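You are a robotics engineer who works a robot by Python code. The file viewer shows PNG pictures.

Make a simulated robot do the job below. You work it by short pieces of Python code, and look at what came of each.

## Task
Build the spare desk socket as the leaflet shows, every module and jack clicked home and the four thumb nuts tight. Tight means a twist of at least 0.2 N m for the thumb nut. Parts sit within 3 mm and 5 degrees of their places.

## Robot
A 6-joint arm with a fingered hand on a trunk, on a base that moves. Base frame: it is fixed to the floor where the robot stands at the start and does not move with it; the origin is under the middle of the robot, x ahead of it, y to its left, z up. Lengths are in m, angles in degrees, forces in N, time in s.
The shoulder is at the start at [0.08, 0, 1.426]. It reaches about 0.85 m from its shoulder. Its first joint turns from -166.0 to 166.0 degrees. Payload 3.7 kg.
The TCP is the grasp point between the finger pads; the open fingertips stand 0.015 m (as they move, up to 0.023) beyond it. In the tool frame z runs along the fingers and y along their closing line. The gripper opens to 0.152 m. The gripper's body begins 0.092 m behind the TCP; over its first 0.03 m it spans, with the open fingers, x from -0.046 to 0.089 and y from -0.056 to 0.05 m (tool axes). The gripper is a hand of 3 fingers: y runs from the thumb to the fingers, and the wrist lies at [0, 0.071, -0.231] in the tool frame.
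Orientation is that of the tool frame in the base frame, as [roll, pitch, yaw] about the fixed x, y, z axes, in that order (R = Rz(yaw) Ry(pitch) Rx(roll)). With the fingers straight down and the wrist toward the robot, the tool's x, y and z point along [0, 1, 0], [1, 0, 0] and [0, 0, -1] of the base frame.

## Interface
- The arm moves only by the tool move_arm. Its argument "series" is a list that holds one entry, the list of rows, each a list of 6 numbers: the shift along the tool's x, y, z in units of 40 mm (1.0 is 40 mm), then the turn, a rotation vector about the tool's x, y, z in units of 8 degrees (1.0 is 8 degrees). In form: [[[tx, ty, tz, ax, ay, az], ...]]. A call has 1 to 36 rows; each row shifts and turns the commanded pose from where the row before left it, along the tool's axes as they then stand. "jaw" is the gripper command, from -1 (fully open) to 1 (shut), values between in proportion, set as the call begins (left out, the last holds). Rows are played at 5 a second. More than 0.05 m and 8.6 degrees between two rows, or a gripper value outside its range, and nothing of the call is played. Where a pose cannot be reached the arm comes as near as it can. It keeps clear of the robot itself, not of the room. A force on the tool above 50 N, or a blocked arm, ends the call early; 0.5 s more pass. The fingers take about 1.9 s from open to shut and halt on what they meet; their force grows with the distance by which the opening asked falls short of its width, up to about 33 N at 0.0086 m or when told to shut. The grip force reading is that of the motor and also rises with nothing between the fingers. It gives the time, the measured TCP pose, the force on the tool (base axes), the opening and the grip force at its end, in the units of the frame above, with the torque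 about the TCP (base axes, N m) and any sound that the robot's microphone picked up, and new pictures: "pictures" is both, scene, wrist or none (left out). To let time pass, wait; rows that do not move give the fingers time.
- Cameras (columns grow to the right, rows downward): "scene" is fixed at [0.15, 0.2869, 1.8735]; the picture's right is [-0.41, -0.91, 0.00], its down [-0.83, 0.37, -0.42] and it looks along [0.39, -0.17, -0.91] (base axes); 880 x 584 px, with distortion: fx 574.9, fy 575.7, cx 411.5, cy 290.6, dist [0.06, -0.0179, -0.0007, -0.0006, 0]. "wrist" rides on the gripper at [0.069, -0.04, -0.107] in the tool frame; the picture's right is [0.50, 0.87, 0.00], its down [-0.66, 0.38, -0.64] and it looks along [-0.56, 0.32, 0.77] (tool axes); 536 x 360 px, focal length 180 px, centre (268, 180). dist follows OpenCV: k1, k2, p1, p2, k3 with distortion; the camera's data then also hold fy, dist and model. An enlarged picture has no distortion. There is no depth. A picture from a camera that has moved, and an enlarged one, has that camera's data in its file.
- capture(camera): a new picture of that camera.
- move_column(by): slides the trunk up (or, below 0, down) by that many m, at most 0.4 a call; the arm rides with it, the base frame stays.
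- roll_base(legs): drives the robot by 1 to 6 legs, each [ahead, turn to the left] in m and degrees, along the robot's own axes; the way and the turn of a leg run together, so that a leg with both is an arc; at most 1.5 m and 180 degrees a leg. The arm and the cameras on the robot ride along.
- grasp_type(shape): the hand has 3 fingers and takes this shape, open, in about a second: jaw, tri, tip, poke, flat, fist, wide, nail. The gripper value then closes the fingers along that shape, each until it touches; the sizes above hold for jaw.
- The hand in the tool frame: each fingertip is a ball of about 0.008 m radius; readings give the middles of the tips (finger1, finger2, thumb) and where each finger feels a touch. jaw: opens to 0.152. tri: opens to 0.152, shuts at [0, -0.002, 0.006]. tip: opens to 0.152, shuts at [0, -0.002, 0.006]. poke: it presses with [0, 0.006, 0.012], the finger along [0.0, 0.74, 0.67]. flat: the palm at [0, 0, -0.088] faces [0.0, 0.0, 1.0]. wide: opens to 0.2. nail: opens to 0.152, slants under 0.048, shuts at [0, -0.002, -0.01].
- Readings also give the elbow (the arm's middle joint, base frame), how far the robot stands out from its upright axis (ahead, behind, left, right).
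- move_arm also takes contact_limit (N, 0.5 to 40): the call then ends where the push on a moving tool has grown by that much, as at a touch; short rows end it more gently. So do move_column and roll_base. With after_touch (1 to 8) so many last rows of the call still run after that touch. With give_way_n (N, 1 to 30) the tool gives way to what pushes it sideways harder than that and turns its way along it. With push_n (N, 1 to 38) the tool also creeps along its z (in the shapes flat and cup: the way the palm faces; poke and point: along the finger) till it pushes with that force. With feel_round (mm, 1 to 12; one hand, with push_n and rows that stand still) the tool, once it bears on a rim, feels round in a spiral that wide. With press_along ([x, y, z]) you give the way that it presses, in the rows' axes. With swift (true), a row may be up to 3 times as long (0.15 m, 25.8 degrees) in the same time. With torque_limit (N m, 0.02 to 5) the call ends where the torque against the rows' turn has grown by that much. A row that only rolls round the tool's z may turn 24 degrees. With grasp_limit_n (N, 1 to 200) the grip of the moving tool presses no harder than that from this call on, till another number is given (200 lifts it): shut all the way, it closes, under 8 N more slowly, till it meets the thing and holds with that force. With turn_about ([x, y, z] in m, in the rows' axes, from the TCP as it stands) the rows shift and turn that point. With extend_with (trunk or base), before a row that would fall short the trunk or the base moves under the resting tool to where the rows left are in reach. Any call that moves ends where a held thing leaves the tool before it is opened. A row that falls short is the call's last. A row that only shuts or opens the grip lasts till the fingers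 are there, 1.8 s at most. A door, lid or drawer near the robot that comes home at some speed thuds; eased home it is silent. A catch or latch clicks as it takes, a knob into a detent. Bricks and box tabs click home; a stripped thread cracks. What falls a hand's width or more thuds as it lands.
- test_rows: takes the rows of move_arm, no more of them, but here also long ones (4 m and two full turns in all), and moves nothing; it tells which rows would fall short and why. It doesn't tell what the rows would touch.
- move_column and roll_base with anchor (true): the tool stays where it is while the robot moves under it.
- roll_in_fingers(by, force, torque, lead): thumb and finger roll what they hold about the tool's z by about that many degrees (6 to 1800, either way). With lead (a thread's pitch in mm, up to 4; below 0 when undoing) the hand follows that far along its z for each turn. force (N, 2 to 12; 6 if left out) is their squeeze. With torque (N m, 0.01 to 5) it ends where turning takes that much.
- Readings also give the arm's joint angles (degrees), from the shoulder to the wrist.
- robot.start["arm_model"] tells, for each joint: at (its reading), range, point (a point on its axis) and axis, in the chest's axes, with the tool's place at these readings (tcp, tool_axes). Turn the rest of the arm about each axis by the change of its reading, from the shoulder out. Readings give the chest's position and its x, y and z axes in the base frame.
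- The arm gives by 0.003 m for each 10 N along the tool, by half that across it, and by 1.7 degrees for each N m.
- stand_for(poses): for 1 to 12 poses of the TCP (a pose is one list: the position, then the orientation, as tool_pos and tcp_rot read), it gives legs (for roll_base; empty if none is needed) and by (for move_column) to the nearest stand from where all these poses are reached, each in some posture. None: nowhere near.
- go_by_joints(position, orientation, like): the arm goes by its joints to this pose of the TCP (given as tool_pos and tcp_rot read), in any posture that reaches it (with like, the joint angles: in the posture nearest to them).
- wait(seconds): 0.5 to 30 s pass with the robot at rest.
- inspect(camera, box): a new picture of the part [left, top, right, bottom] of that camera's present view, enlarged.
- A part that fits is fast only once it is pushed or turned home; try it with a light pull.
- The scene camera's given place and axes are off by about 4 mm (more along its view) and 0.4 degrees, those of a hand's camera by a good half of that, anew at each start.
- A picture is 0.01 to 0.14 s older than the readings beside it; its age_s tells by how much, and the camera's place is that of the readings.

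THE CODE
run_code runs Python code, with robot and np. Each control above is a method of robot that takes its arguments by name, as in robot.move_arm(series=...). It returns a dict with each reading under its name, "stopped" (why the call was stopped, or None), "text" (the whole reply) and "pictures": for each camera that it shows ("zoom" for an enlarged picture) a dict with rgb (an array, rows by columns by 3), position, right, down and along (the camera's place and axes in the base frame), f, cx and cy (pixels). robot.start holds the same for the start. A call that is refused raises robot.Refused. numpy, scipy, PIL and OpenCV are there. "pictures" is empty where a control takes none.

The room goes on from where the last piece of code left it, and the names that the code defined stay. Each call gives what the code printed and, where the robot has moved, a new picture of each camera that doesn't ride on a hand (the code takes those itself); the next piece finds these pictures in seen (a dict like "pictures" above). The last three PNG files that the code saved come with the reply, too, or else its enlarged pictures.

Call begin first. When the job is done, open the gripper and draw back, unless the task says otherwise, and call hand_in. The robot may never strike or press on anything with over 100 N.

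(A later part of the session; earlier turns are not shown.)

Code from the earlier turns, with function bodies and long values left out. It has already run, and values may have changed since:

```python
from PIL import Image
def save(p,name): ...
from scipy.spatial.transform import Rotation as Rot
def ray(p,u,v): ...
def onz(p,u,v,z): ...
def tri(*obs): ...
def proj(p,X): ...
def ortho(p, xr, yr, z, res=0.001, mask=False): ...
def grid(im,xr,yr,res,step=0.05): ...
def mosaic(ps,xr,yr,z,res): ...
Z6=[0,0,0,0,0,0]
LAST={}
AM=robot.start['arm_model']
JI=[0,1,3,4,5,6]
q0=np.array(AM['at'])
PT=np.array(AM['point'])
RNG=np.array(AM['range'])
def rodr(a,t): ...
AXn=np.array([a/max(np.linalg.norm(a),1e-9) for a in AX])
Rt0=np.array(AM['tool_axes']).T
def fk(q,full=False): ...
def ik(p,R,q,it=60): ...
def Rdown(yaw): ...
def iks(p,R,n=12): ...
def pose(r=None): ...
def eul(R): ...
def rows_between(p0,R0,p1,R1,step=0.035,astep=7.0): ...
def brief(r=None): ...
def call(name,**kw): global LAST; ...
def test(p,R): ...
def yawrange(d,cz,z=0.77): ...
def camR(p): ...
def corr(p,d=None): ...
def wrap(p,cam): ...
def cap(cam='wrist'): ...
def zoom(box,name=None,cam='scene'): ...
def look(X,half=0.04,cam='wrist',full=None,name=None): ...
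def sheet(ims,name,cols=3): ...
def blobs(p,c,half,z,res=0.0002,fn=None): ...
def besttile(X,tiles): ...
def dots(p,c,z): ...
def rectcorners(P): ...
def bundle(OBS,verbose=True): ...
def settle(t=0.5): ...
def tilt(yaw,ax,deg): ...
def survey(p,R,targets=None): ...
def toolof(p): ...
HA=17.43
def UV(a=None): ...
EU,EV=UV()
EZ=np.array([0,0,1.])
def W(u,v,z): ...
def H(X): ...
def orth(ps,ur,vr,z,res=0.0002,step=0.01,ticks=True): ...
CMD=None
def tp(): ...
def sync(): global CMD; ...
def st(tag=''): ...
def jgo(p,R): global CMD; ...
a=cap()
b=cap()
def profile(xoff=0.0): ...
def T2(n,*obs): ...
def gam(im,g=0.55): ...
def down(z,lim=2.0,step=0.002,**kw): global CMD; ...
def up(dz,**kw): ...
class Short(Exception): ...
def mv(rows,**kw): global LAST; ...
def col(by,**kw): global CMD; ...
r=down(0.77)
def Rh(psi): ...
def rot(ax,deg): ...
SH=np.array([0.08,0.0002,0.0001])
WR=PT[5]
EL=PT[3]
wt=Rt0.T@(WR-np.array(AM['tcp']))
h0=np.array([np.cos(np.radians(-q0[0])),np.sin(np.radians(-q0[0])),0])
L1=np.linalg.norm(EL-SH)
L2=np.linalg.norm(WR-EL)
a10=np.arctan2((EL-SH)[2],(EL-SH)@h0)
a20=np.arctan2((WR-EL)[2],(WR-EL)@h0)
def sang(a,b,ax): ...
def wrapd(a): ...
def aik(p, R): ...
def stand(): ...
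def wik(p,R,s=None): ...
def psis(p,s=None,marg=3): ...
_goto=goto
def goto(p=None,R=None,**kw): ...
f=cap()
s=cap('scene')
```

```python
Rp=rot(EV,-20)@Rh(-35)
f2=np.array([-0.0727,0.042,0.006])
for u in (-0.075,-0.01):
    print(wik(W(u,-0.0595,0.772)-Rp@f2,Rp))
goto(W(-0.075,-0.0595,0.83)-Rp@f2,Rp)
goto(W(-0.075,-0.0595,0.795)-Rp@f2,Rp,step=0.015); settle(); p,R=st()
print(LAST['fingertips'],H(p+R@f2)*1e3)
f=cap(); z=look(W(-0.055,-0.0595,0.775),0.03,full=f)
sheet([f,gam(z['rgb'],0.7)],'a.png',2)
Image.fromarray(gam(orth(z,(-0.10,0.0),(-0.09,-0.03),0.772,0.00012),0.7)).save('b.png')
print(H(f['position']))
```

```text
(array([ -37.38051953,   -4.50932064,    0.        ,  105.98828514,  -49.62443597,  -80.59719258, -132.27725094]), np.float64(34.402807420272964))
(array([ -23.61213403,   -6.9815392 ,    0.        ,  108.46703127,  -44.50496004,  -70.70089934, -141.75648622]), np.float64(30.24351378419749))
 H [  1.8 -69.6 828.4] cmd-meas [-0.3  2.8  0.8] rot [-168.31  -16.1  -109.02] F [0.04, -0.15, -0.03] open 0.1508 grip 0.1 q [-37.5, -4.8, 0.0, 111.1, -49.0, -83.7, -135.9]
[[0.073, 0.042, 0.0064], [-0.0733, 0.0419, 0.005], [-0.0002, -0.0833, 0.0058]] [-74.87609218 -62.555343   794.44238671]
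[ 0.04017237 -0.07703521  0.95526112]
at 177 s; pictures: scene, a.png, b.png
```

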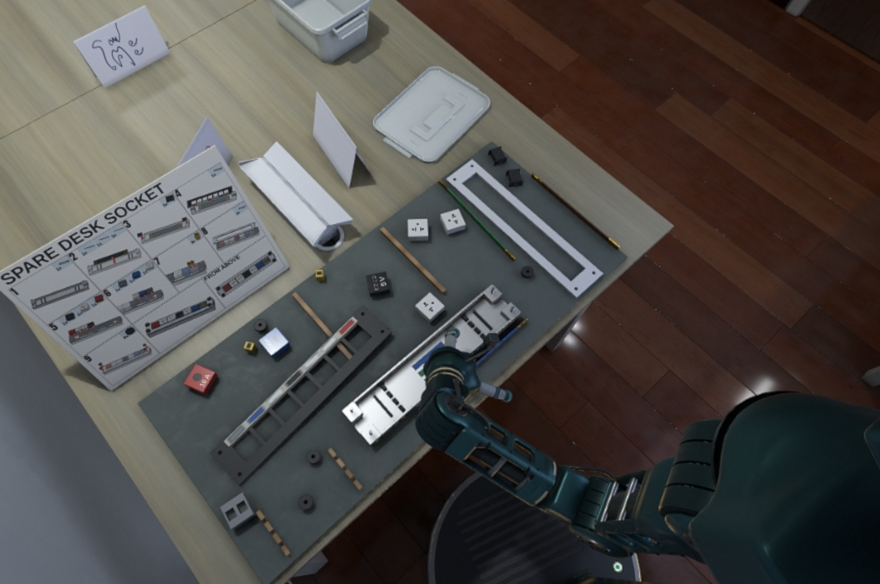

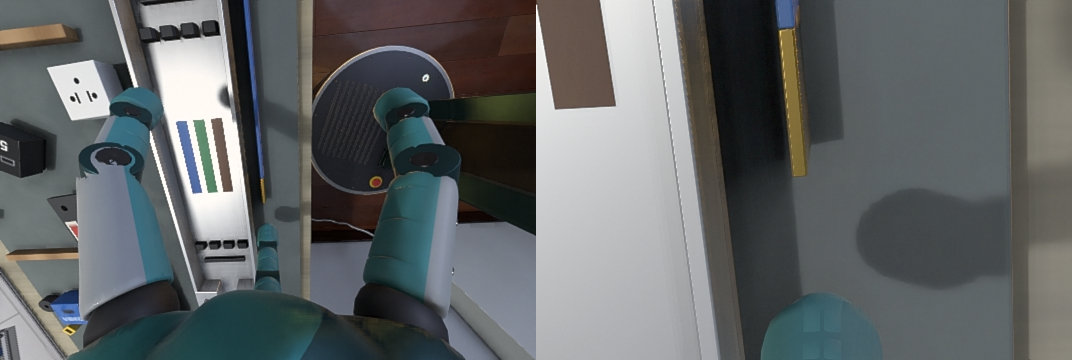

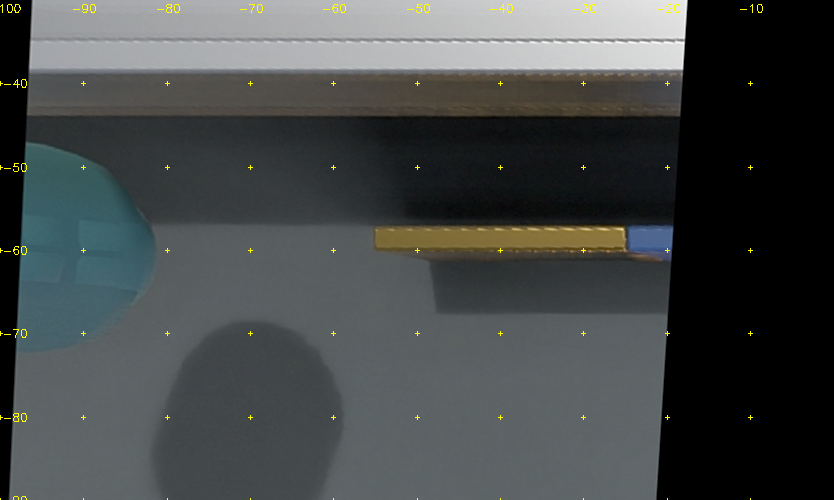

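```python
sync()
goto(CMD[0]+EV*0.003+EU*0.002,Rp)
r=down(CMD[0][2]-0.03,1.5,0.0015); p,R=st(); print(H(p+R@f2)*1e3)
up(0.002); settle(); p,R=st(); print(H(p+R@f2)*1e3)
f=cap(); z=look(W(-0.055,-0.0595,0.772),0.025,full=f)
goto(CMD[0]+EU*0.02,step=0.002,contact_limit=4); settle(); p,R=st(); print(H(p+R@f2)*1e3)
f=cap(); z2=look(W(-0.04,-0.0595,0.772),0.025,full=f)
sheet([gam(z['rgb'],0.7),gam(z2['rgb'],0.7),f],'a.png',3)
```

```text
>> stopped in row 20: the force on the tool changed by as much as was asked; the commanded pose now lies on the row's line, as far along as the tool got
stop: stopped in row 20: the force on the tool changed by as much as was asked; the commanded pose now lies on the row's line, as far along as the tool got
 H [  2.7 -66.2 802.1] cmd-meas [0. 0. 0.] rot [-168.28  -16.03 -109.1 ] F [0.06, 0.1, 0.81] open 0.1508 grip 0.1 q [-37.1, -4.9, 0.0, 105.5, -49.4, -79.6, -131.8]
[-73.9775605  -59.0871985  768.13448179]
 H [  3.7 -66.6 803.5] cmd-meas [-1.   0.3  0.5] rot [-168.32  -16.09 -108.95] F [0.05, -0.05, 0.28] open 0.1513 grip 0.0 q [-37.0, -5.0, 0.0, 106.1, -49.4, -79.9, -132.3]
[-73.02889353 -59.64596557 769.57143977]
 H [ 22.4 -65.1 804.1] cmd-meas [ 0.3 -1.2 -0.1] rot [-168.27  -16.05 -109.  ] F [-0.15, 0.14, -0.08] open 0.1513 grip 0.1 q [-33.0, -5.9, 0.0, 106.9, -48.1, -76.9, -134.9]
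[-54.2622844  -58.03667727 770.19208866]
at 187 s; pictures: scene, a.png
```

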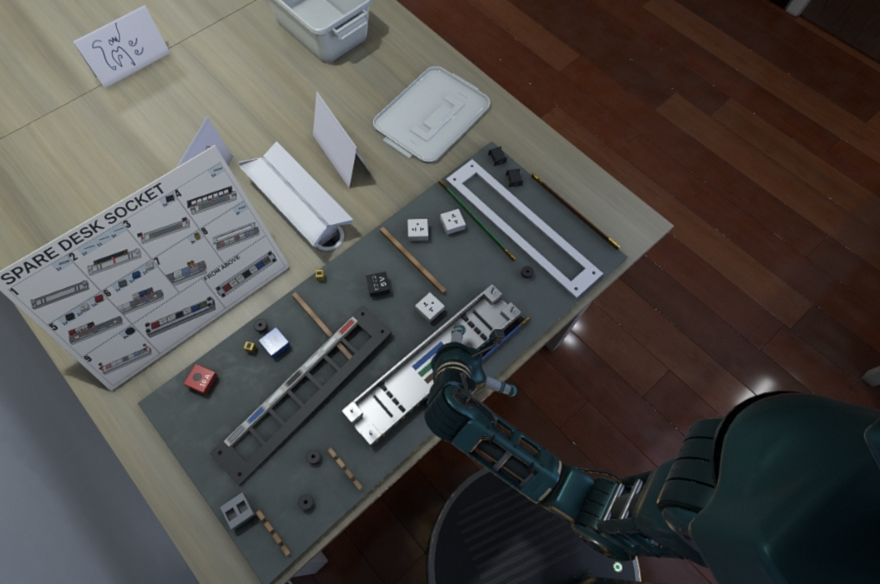

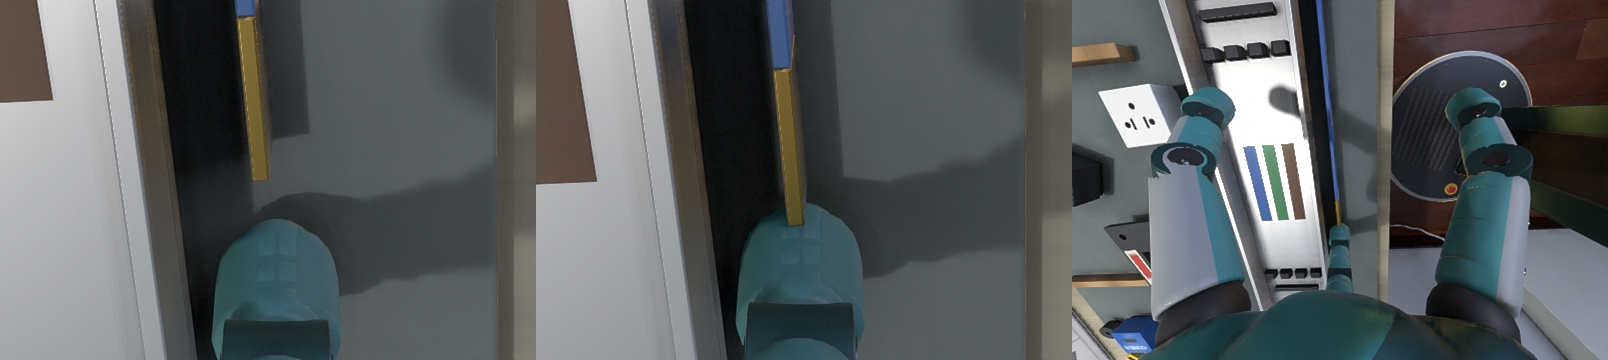

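```python
goto(CMD[0]+EU*0.047,step=0.002,contact_limit=4); settle(); p,R=st(); print(H(p+R@f2)*1e3)
f=cap(); z2=look(W(0.005,-0.0595,0.772),0.025,full=f)
goto(CMD[0]-EU*0.006,step=0.003)
up(0.07,step=0.015)
for u,v in ((0.24,-0.06),(0.24,-0.088),(0.13,-0.088),(0,0.018)): print(u,v,psis(W(u,v,0.777)))
goto(W(0.20,-0.06,0.87),Rh(-75)); settle(); st()
f=cap(); z3=look(W(0.23,-0.0595,0.772),0.05,full=f)
sheet([gam(z2['rgb'],0.7),gam(z3['rgb'],0.7),f],'a.png',3)
Image.fromarray(gam(orth(z3,(0.17,0.30),(-0.10,-0.02),0.772,0.00015),0.7)).save('b.png')
```

```text
H [ 70.1 -64.7 803.7] cmd-meas [-0.3 -1.5  0.3] rot [-168.32  -16.09 -109.  ] F [-0.2, 0.28, 0.3] open 0.1513 grip 0.1 q [-22.6, -7.0, 0.0, 108.0, -44.0, -69.5, -142.2]
[ -6.62654851 -57.74386829 769.76910042]
0.24 -0.06 [[-160, -48], [-30, 80]]
0.24 -0.088 [[-154, -52], [-34, 70]]
0.13 -0.088 [[-130, -36], [-18, 74]]
0 0.018 [[-118, -12], [6, 112]]
 H [200.9 -60.6 871.1] cmd-meas [-0.9  0.6 -1.1] rot [-179.62   -0.12 -147.7 ] F [-0.34, 0.47, 0.03] open 0.1513 grip 0.0 q [9.5, 9.7, 0.0, 109.5, -29.0, -89.7, -139.5]
at 197 s; pictures: scene, a.png, b.png
```

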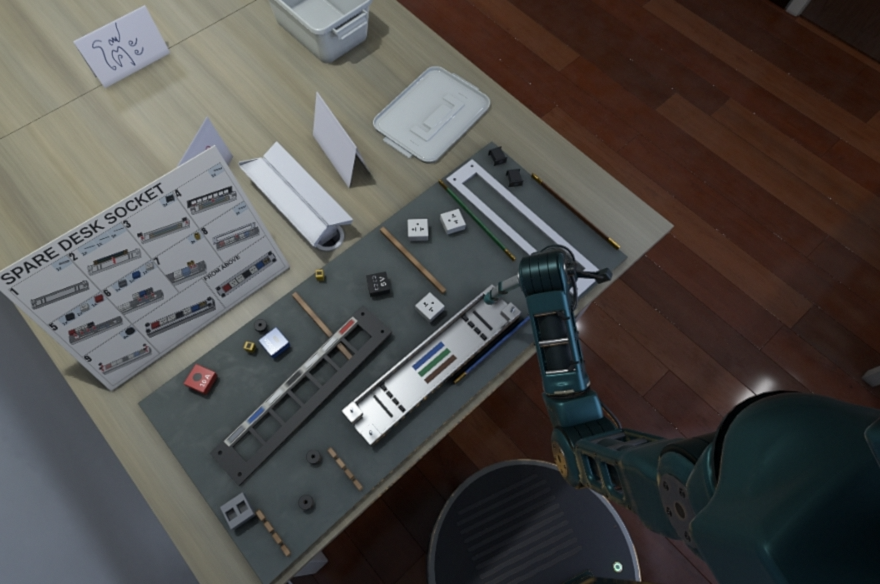

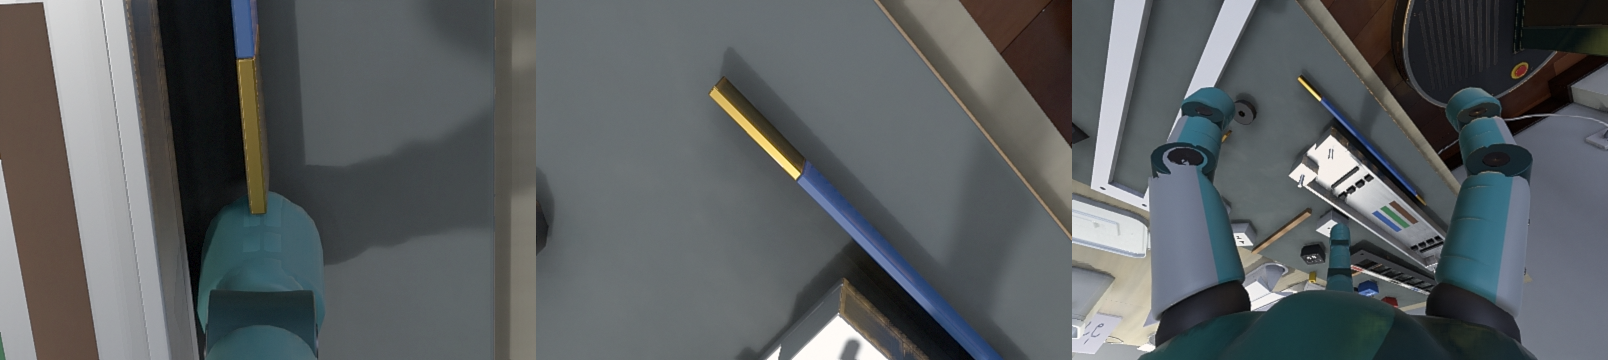

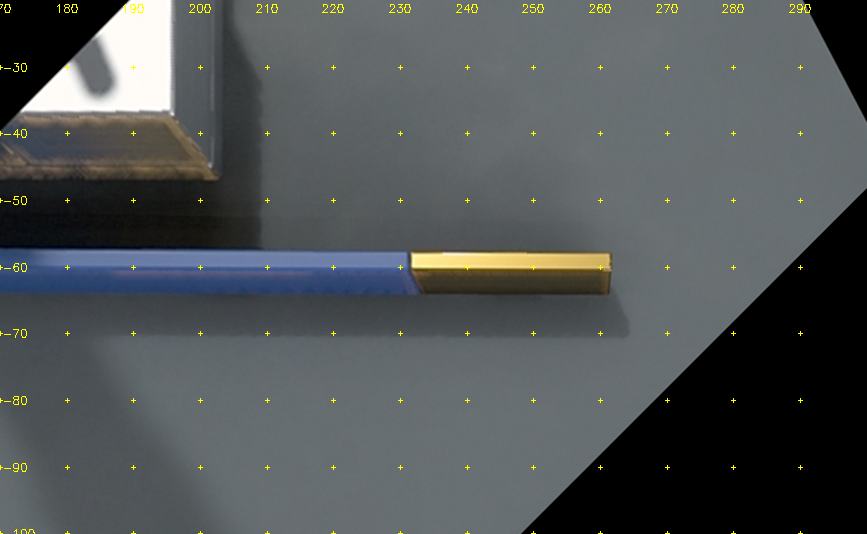

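```python
def fine(p,R=None,n=2,tol=0.0006,**kw):
    R=CMD[1] if R is None else R
    for i in range(n):
        goto(p,R,**kw); settle(); a,Ra=sync()
        if np.linalg.norm(a-p)<tol: break
    return a,Ra
def jaw_for(op): return float(1-op/0.076)
goto(W(0.20,-0.06,0.92))
jgo(W(0.24,-0.06,0.92),Rh(0)); settle(); st()
goto(W(0.24,-0.062,0.83),Rh(0),jaw=jaw_for(0.024))
fine(W(0.24,-0.062,0.80),Rh(0)); p,R=st(); print(LAST['fingertips'])
f=cap(); z=look(W(0.24,-0.059,0.776),0.035,full=f)
sheet([f,gam(z['rgb'],0.7)],'a.png',2)
Image.fromarray(gam(orth(z,(0.19,0.29),(-0.09,-0.03),0.772,0.00015),0.7)).save('b.png')
```

```text
H [240.6 -60.  918. ] cmd-meas [-0.6 -0.   2. ] rot [179.9    0.18 -72.64] F [-0.36, 0.01, 0.21] open 0.1514 grip 0.1 q [29.3, 16.9, 0.0, 110.6, 28.1, -96.8, 144.5]
 H [239.  -61.8 799.4] cmd-meas [0. 0. 0.] rot [-179.69   -0.21  -72.62] F [-0.22, -0.62, 0.11] open 0.0235 grip 0.1 q [29.5, 10.2, 0.0, 93.0, 29.1, -75.0, 132.5]
[[0.0166, 0.0103, 0.0065], [-0.0166, 0.0107, 0.0065], [0.0005, -0.0203, 0.0058]]
at 208 s; pictures: scene, a.png, b.png
```

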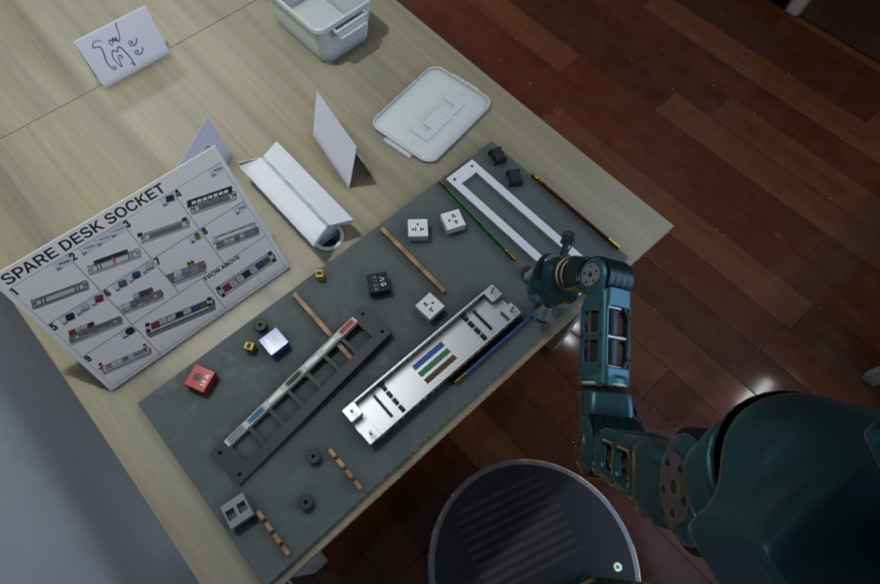

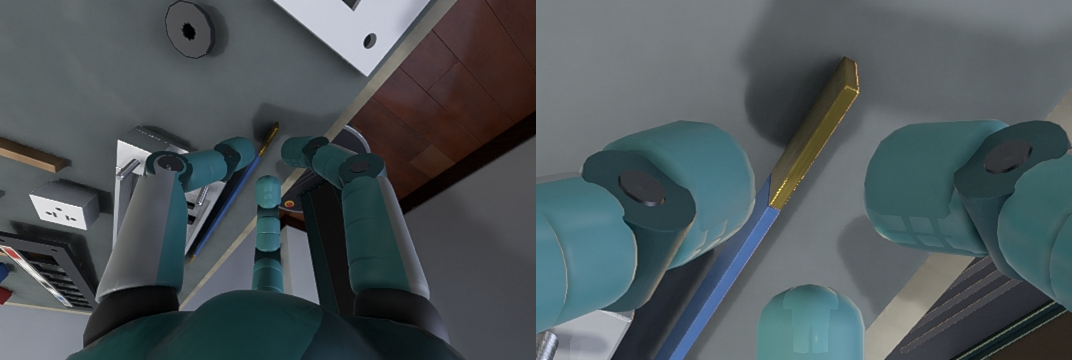

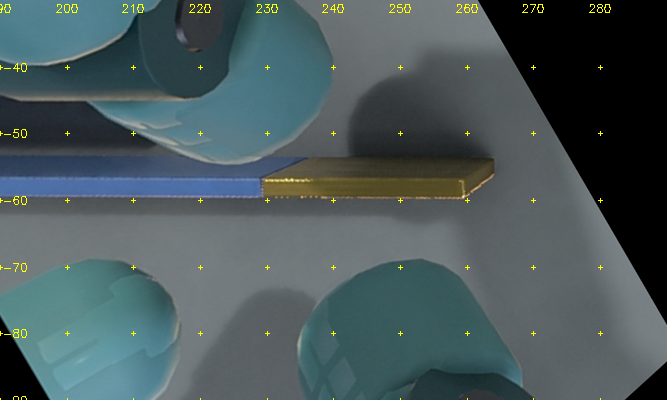

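```python
goto(CMD[0]+EV*0.0005)
r=down(0.770,1.5,0.0015); st()
up(0.0008)
mv([Z6]*2,jaw=jaw_for(0.012),grasp_limit_n=8)
r=mv([Z6]*4,jaw=1,grasp_limit_n=8); settle(); p,R=st(); print(LAST['fingertips'],LAST.get('touch'))
f=cap(); z=look(W(0.24,-0.059,0.772),0.025,full=f)
sheet([f,gam(z['rgb'],0.7)],'a.png',2)
```

```text
>> touch: [-, [-0.0149, 0.0117, 0.0169], -] | stopped in row 19: the force on the tool changed by as much as was asked; the commanded pose now lies on the row's line, as far along as the tool got
stop: stopped in row 19: the force on the tool changed by as much as was asked; the commanded pose now lies on the row's line, as far along as the tool got
 H [240.8 -60.3 775.1] cmd-meas [0. 0. 0.] rot [-179.76   -0.17  -72.63] F [-0.09, 0.1, 0.38] open 0.0236 grip 0.1 q [29.4, 10.2, 0.0, 87.6, 29.9, -70.3, 129.8]
   >> touch: [[0.0044, -0.0001, 0.0059], [-0.004, 0.0007, 0.0056], [-0.0003, -0.0042, 0.0074]]
 H [240.1 -59.9 776.4] cmd-meas [ 0.7 -0.4 -0.4] rot [-179.68   -0.18  -72.58] F [-0.39, 0.05, -0.03] open 0.0005 grip 8.1 q [29.2, 10.2, 0.0, 87.7, 29.8, -70.3, 130.1]
[[0.0075, 0.004, 0.0061], [-0.0073, 0.0045, 0.0056], [0.0006, -0.0109, 0.0068]] [[0.0051, -0.0001, 0.006], [-0.0037, 0.0008, 0.0063], [-0.0002, -0.0048, 0.0074]]
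at 217 s; pictures: scene, a.png
```

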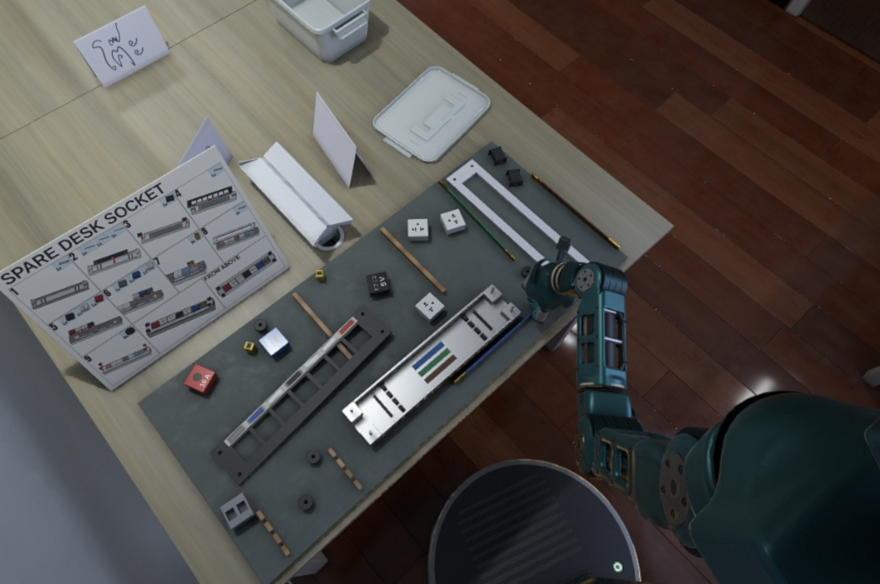

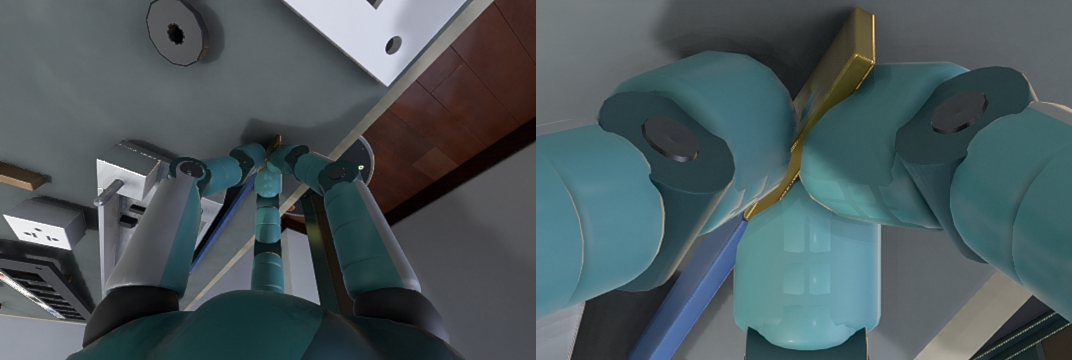

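```python
mv([Z6]*2,jaw=1,grasp_limit_n=14)
goto(CMD[0]-EV*0.030,step=0.002); settle(); p,R=st(); print(LAST['fingertips'],LAST.get('touch'))
f=cap(); z=look(p+[0,0,-0.004],0.025,full=f);z2=look(W(0.02,-0.08,0.77),0.04,full=f)
sheet([f,gam(z['rgb'],0.7),gam(z2['rgb'],0.7)],'a.png',3)
s=look(W(0.12,-0.07,0.77),0.12,cam='scene')
Image.fromarray(gam(orth(s,(-0.03,0.29),(-0.12,-0.0),0.772,0.0003),0.7)).save('b.png')
```

```text
>> touch: [[0.0046, 0.0005, 0.0056], [-0.004, -0.0001, 0.0058], [-0.0005, -0.005, 0.006]]
   >> touch: [[0.0031, 0.0009, 0.006], [-0.0029, 0.0, 0.0062], [0.0006, -0.005, 0.0055]]
 H [240.4 -89.2 776.4] cmd-meas [ 0.4 -1.1 -0.4] rot [-179.68   -0.25  -72.66] F [0.05, 0.38, 0.02] open 0.0009 grip 13.9 q [33.1, 6.9, 0.0, 92.1, 31.2, -73.1, 127.2]
[[0.006, 0.0036, 0.0047], [-0.0061, 0.0033, 0.0059], [0.0003, -0.0115, 0.0074]] [[0.0037, -0.0001, 0.0055], [-0.0031, 0.0005, 0.0052], [0.0002, -0.0057, 0.0061]]
at 222 s; pictures: scene, a.png, b.png
```

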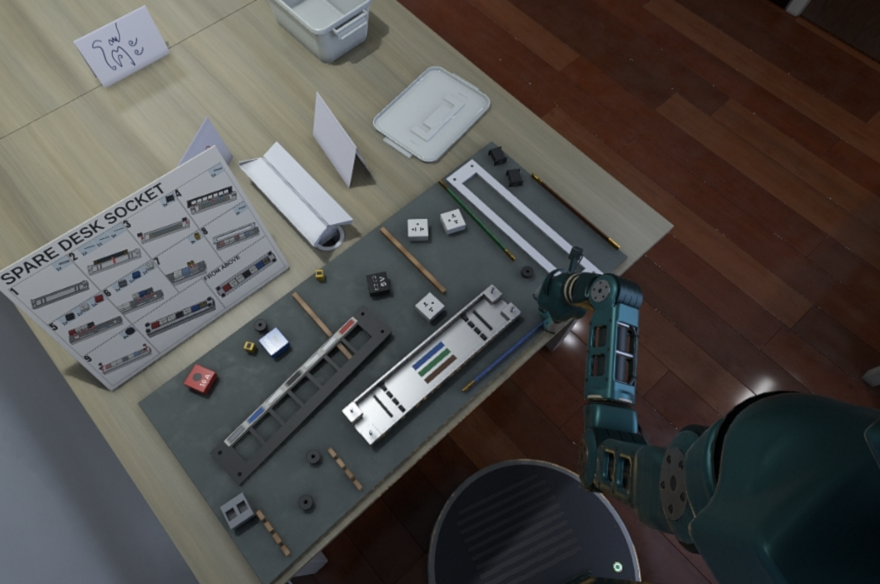

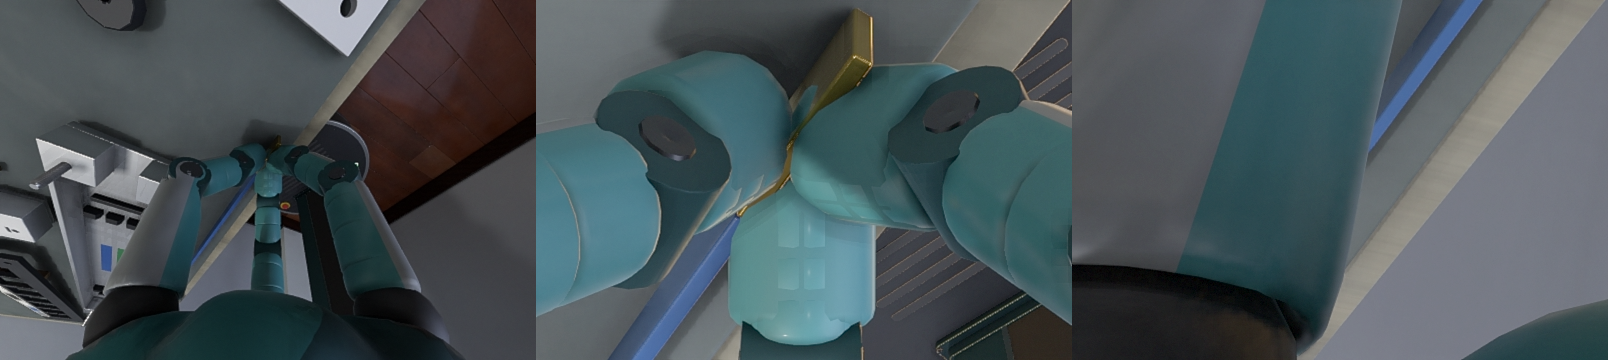

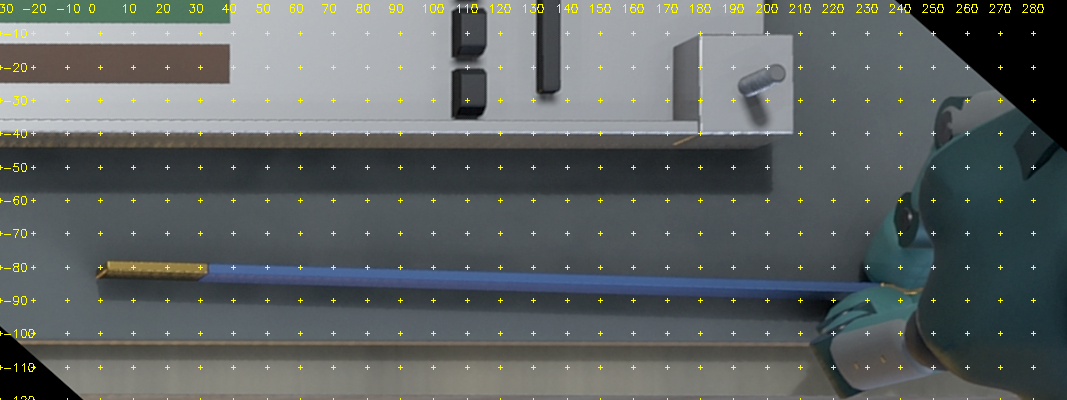

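```python
mv([Z6]*2,jaw=1,grasp_limit_n=3)
mv([Z6]*3,jaw=jaw_for(0.008))
mv([Z6]*2,jaw=jaw_for(0.022))
up(0.06,step=0.01)
goto(W(0.13,-0.08,0.85),Rh(58.5)); settle(); st()
f=cap(); zs_=[look(W(u,-0.083,0.772),0.04,full=f) for u in (0.02,0.24)]
sheet([f]+zs_,'a.png',3)
Image.fromarray(gam(orth([f]+zs_,(-0.03,0.29),(-0.12,-0.04),0.772,0.0002),0.7)).save('b.png')
```

```text
>> touch: [[0.0044, 0.0003, 0.006], [-0.0029, 0.0009, 0.0057], [0.0009, -0.006, 0.006]]
 H [129.7 -81.  848.7] cmd-meas [0.3 1.  1.3] rot [179.83   0.3  -13.78] F [-0.38, -0.01, -0.05] open 0.0232 grip 0.0 q [21.6, 8.5, 0.0, 106.3, 43.9, -113.8, 101.2]
at 230 s; pictures: scene, a.png, b.png
```

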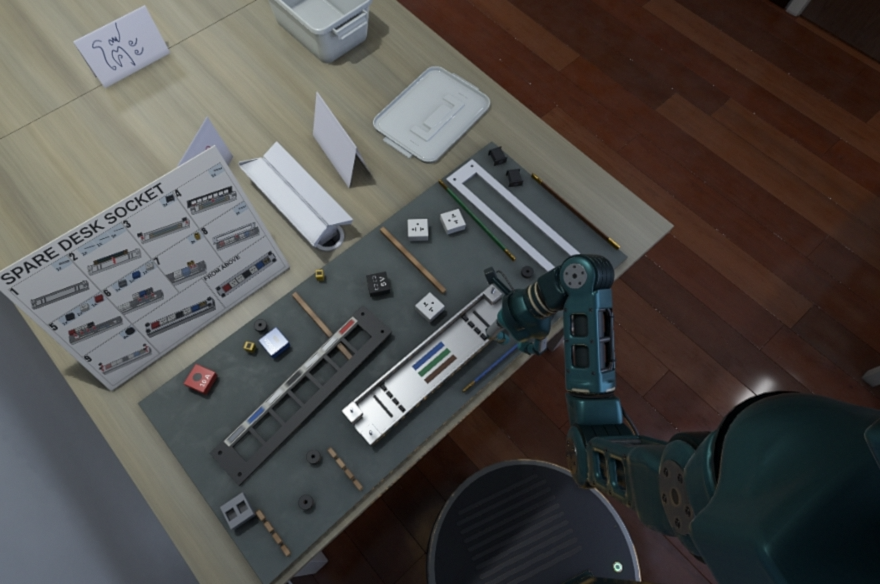

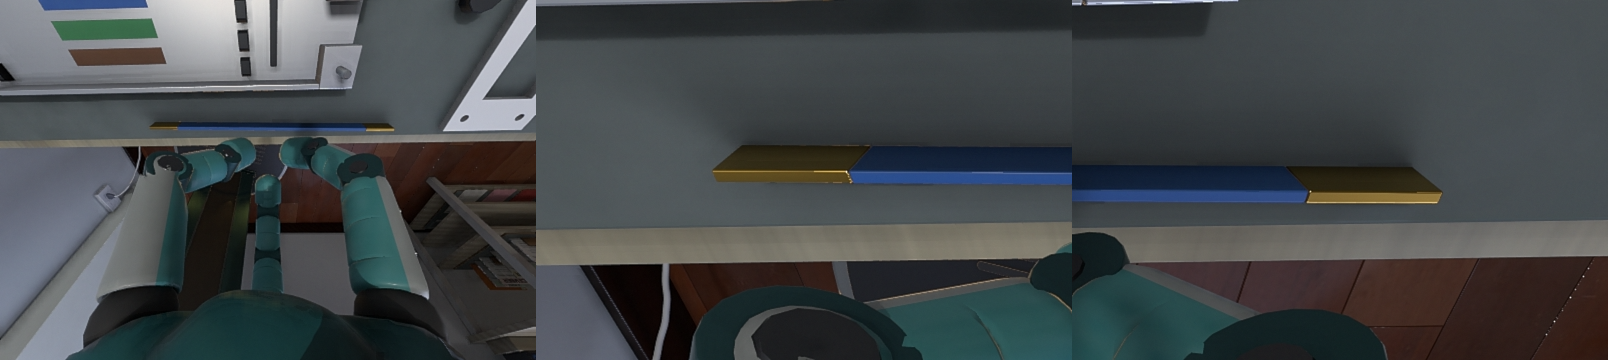

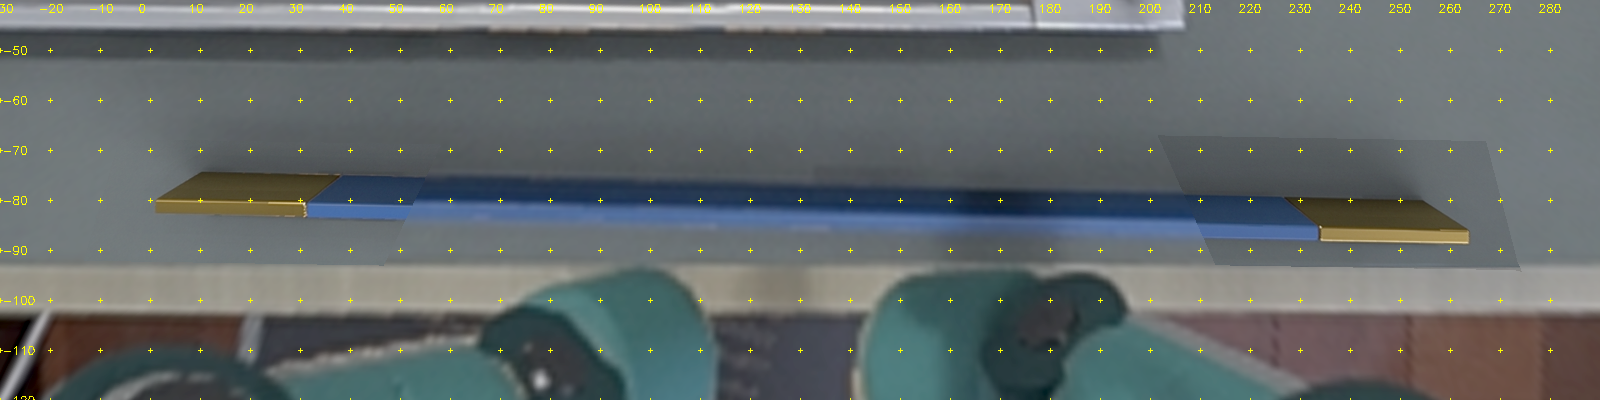

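```python
goto(W(0.1323,-0.0806,0.81),Rh(58.7),jaw=jaw_for(0.02))
fine(W(0.1323,-0.0806,0.795),Rh(58.7)); st()
goto(W(0.1323,-0.0806,0.778),step=0.002,contact_limit=2); settle(); st()
mv([Z6]*2,jaw=jaw_for(0.012),grasp_limit_n=8)
r=mv([Z6]*4,jaw=1,grasp_limit_n=8); settle(); p,R=st(); print(LAST['fingertips'],LAST.get('touch'))
PICK=(p,R)
up(0.06,step=0.008); settle(1.5); p,R=st()
f=cap(); zs_=[look(p+EU*u,0.04,full=f) for u in (-0.11,0.11)]
sheet([f]+zs_,'a.png',3)
zt=p[2]-(PICK[0][2]-0.774)
Image.fromarray(gam(orth([f]+zs_,(-0.03,0.29),(-0.12,-0.04),zt,0.0002),0.7)).save('b.png')
```

```text
H [132.4 -79.8 795. ] cmd-meas [0. 0. 0.] rot [-179.8    -0.29  -13.94] F [-0.32, 0.14, 0.34] open 0.0182 grip 0.1 q [22.2, 6.9, 0.0, 96.3, 41.5, -105.1, 92.1]
 H [131.  -81.  777.9] cmd-meas [1.3 0.4 0.1] rot [-179.81   -0.3   -13.9 ] F [0.0, -0.03, -0.16] open 0.0182 grip 0.1 q [22.2, 6.3, 0.0, 93.3, 41.0, -102.5, 89.7]
   >> touch: [[0.0022, 0.0081, 0.0033], [-0.0039, 0.0033, 0.005], [-0.0064, -0.0064, 0.0052]]
   >> touch: [[0.0026, 0.0051, 0.0041], [-0.0048, 0.0031, 0.0043], [-0.0035, -0.004, 0.0045]]
 H [131.  -81.  777.7] cmd-meas [1.3 0.4 0.3] rot [-179.8   -0.3  -13.9] F [-0.5, 0.28, -0.09] open 0.0116 grip 7.7 q [22.2, 6.3, 0.0, 93.2, 41.0, -102.4, 89.7]
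[[0.0066, 0.0034, 0.0035], [-0.0103, 0.0063, 0.0039], [0.0002, -0.0091, 0.0039]] [[0.0012, 0.0047, 0.004], [-0.0052, 0.0032, 0.0042], [-0.0032, -0.0042, 0.0042]]
   >> touch: [[0.002, 0.005, 0.0037], [-0.0055, 0.0029, 0.0042], [-0.0035, -0.0036, 0.004]]
 H [132.2 -81.6 838.3] cmd-meas [ 0.1  1.  -0.3] rot [-179.75   -0.26  -13.99] F [-0.14, 0.03, -0.57] open 0.0116 grip 7.9 q [22.3, 7.8, 0.0, 104.5, 43.6, -112.0, 98.6]
at 242 s; pictures: scene, a.png, b.png
```

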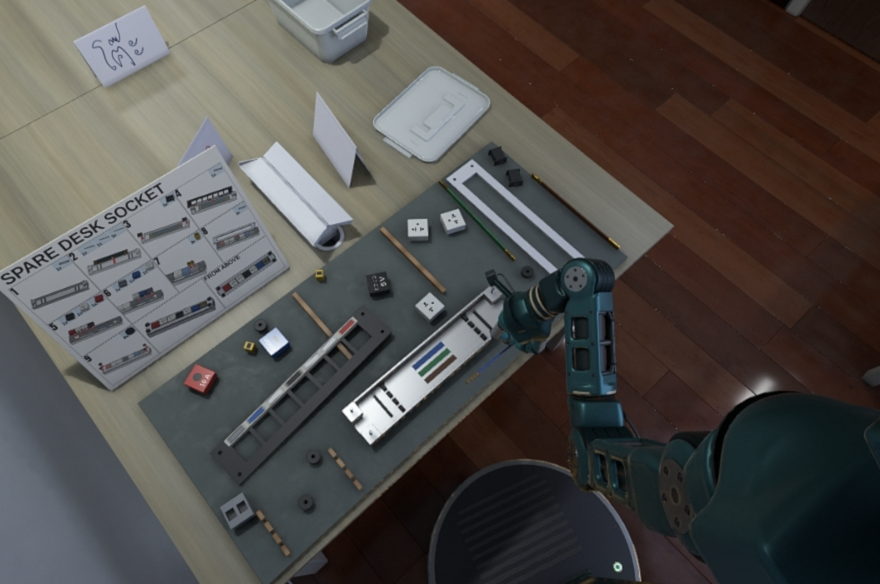

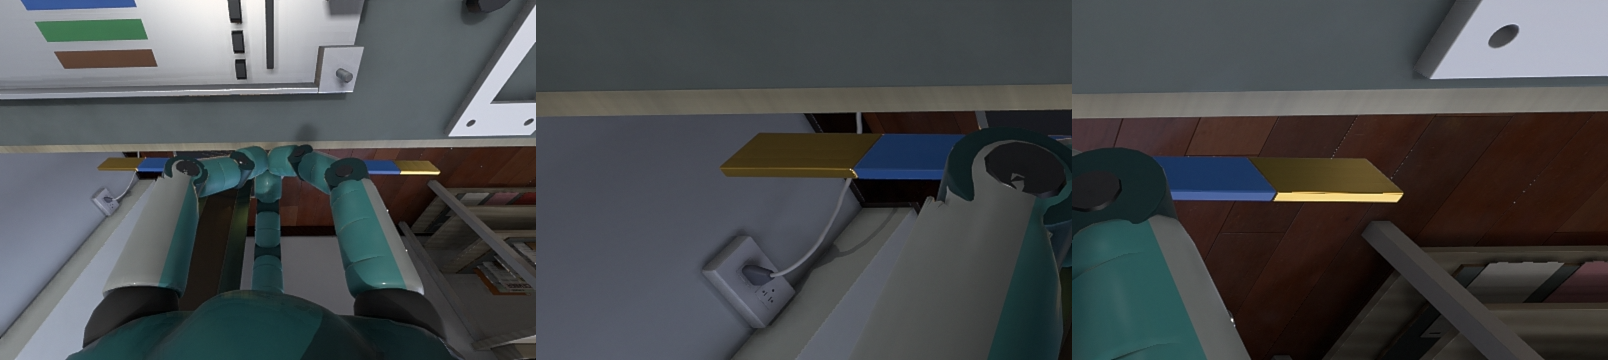

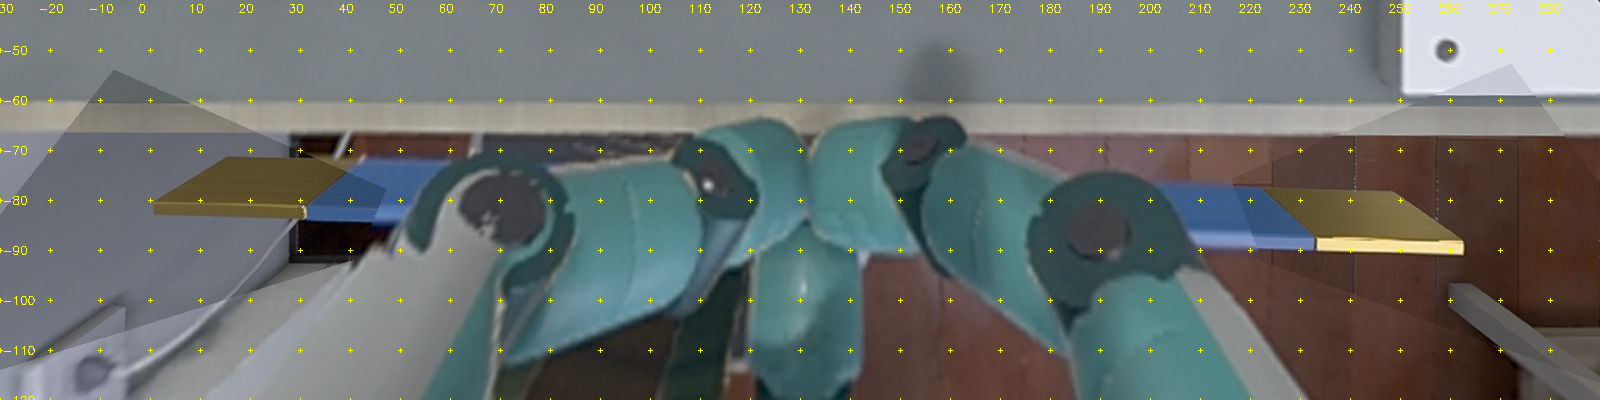

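```python
goto(W(-0.0005,0.0213,0.84),Rh(60.3),step=0.02)
fine(W(-0.0005,0.0213,0.799),Rh(60.3),step=0.01); p,R=st()
def barview(v0,zt):
    f=cap(); zs_=[look(W(u,v0,0.78),0.03,full=f) for u in (-0.118,0.118)]
    s=cap('scene'); ss=[look(W(u,v0,0.78),0.03,cam='scene',full=s) for u in (-0.118,0.118)]
    sheet([gam(z['rgb'],0.7) for z in zs_],'a.png',2)
    ims=[]
    for P in (zs_,ss):
        for z in (zt,0.776):
            ims+=[gam(orth(P[0],(-0.145,-0.095),(v0-0.022,v0+0.022),z,0.000125),0.6),gam(orth(P[1],(0.095,0.145),(v0-0.022,v0+0.022),z,0.000125),0.6)]
    sheet(ims,'b.png',4)
    return zs_,ss
zs_,ss=barview(0.018,p[2]-0.0035)
```

```text
>> touch: [[0.0021, 0.0039, 0.0043], [-0.0049, 0.003, 0.0043], [-0.0029, -0.0039, 0.0036]]
   >> touch: [[0.002, 0.0042, 0.0035], [-0.0054, 0.0031, 0.0039], [-0.0028, -0.0043, 0.0034]]
   >> touch: [[0.0024, 0.0044, 0.0034], [-0.0047, 0.0031, 0.0041], [-0.0026, -0.0037, 0.0041]]
 H [ -2.3  22.4 799.1] cmd-meas [0. 0. 0.] rot [179.99   0.38 -12.4 ] F [-0.15, -0.37, -0.42] open 0.0116 grip 7.9 q [-4.6, 13.3, 0.0, 88.6, 38.0, -88.7, 110.8]
at 247 s; pictures: scene, a.png, b.png
```

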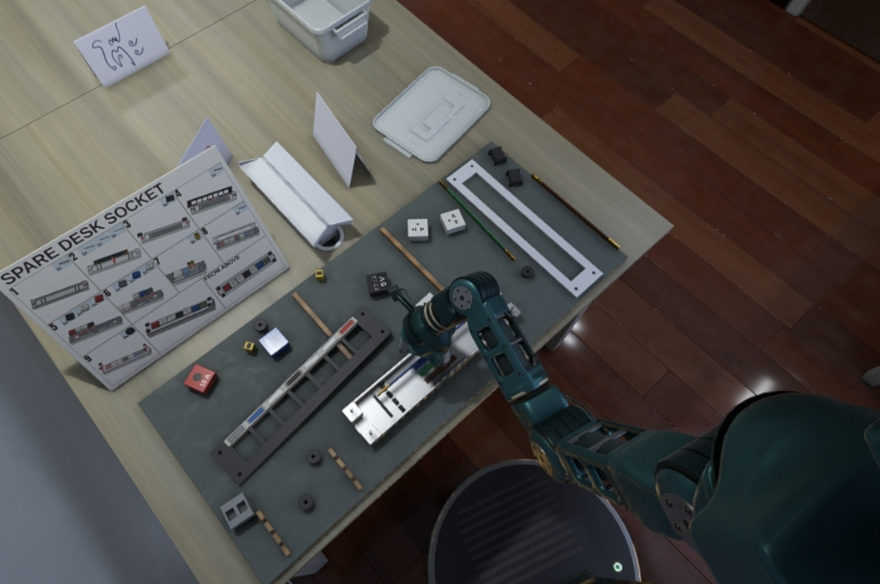

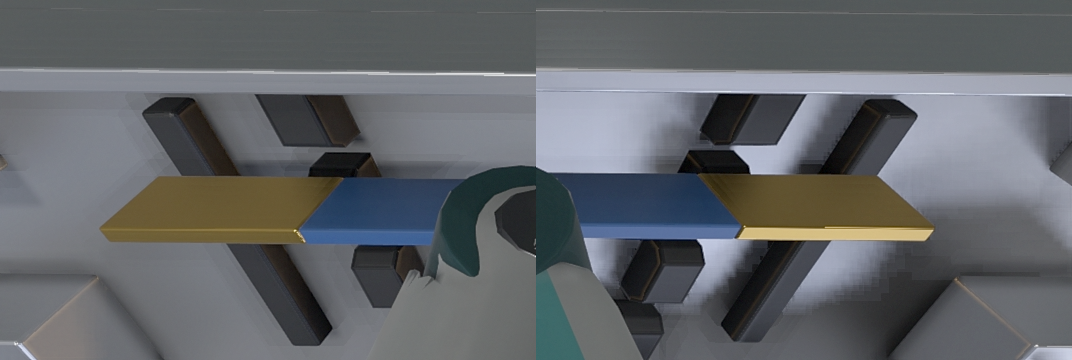

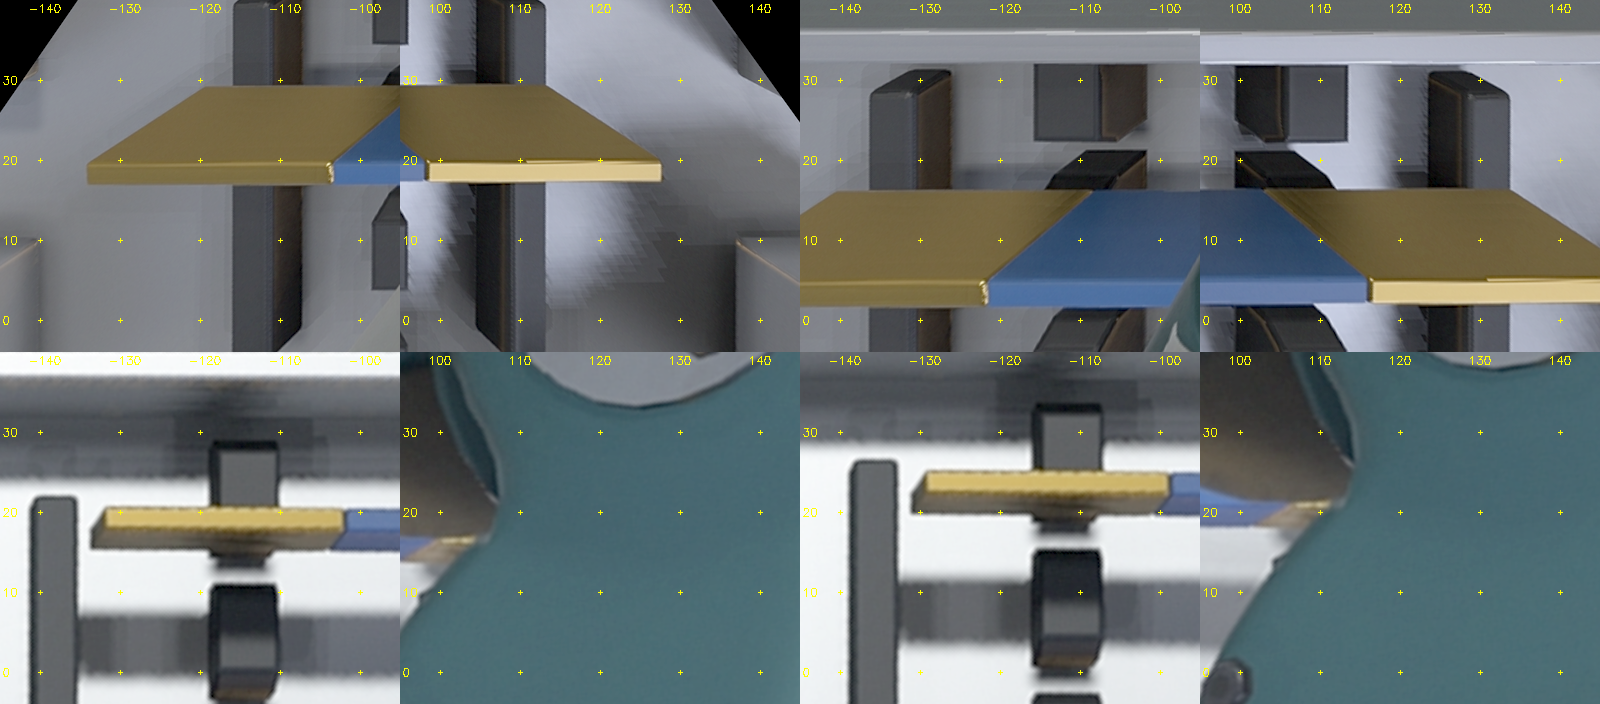

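```python
goto(CMD[0]+EU*0.001-EV*0.0012,rot(EZ,0.5)@CMD[1])
r=down(0.781,2.0,0.001); p,R=st(); print(LAST['fingertips'])
zs_,ss=barview(0.018,p[2]-0.0035)
```

```text
>> touch: [[0.002, 0.0044, 0.0041], [-0.0049, 0.0033, 0.0037], [-0.0027, -0.0042, 0.0041]]
   >> touch: [[0.006, 0.0052, 0.0038], [-0.0046, 0.0028, 0.0042], [-0.0034, -0.0034, 0.004]] | stopped in row 16: the force on the tool changed by as much as was asked; the commanded pose now lies on the row's line, as far along as the tool got
stop: stopped in row 16: the force on the tool changed by as much as was asked; the commanded pose now lies on the row's line, as far along as the tool got
 H [  0.2  22.  786.9] cmd-meas [0. 0. 0.] rot [-179.98    0.38  -11.96] F [0.42, -0.17, 0.3] open 0.0116 grip 7.8 q [-4.3, 13.0, 0.0, 86.1, 38.2, -86.9, 108.4]
[[0.0066, 0.0034, 0.0035], [-0.0103, 0.0062, 0.0052], [-0.0006, -0.0083, 0.0042]]
at 251 s; pictures: scene, a.png, b.png
```

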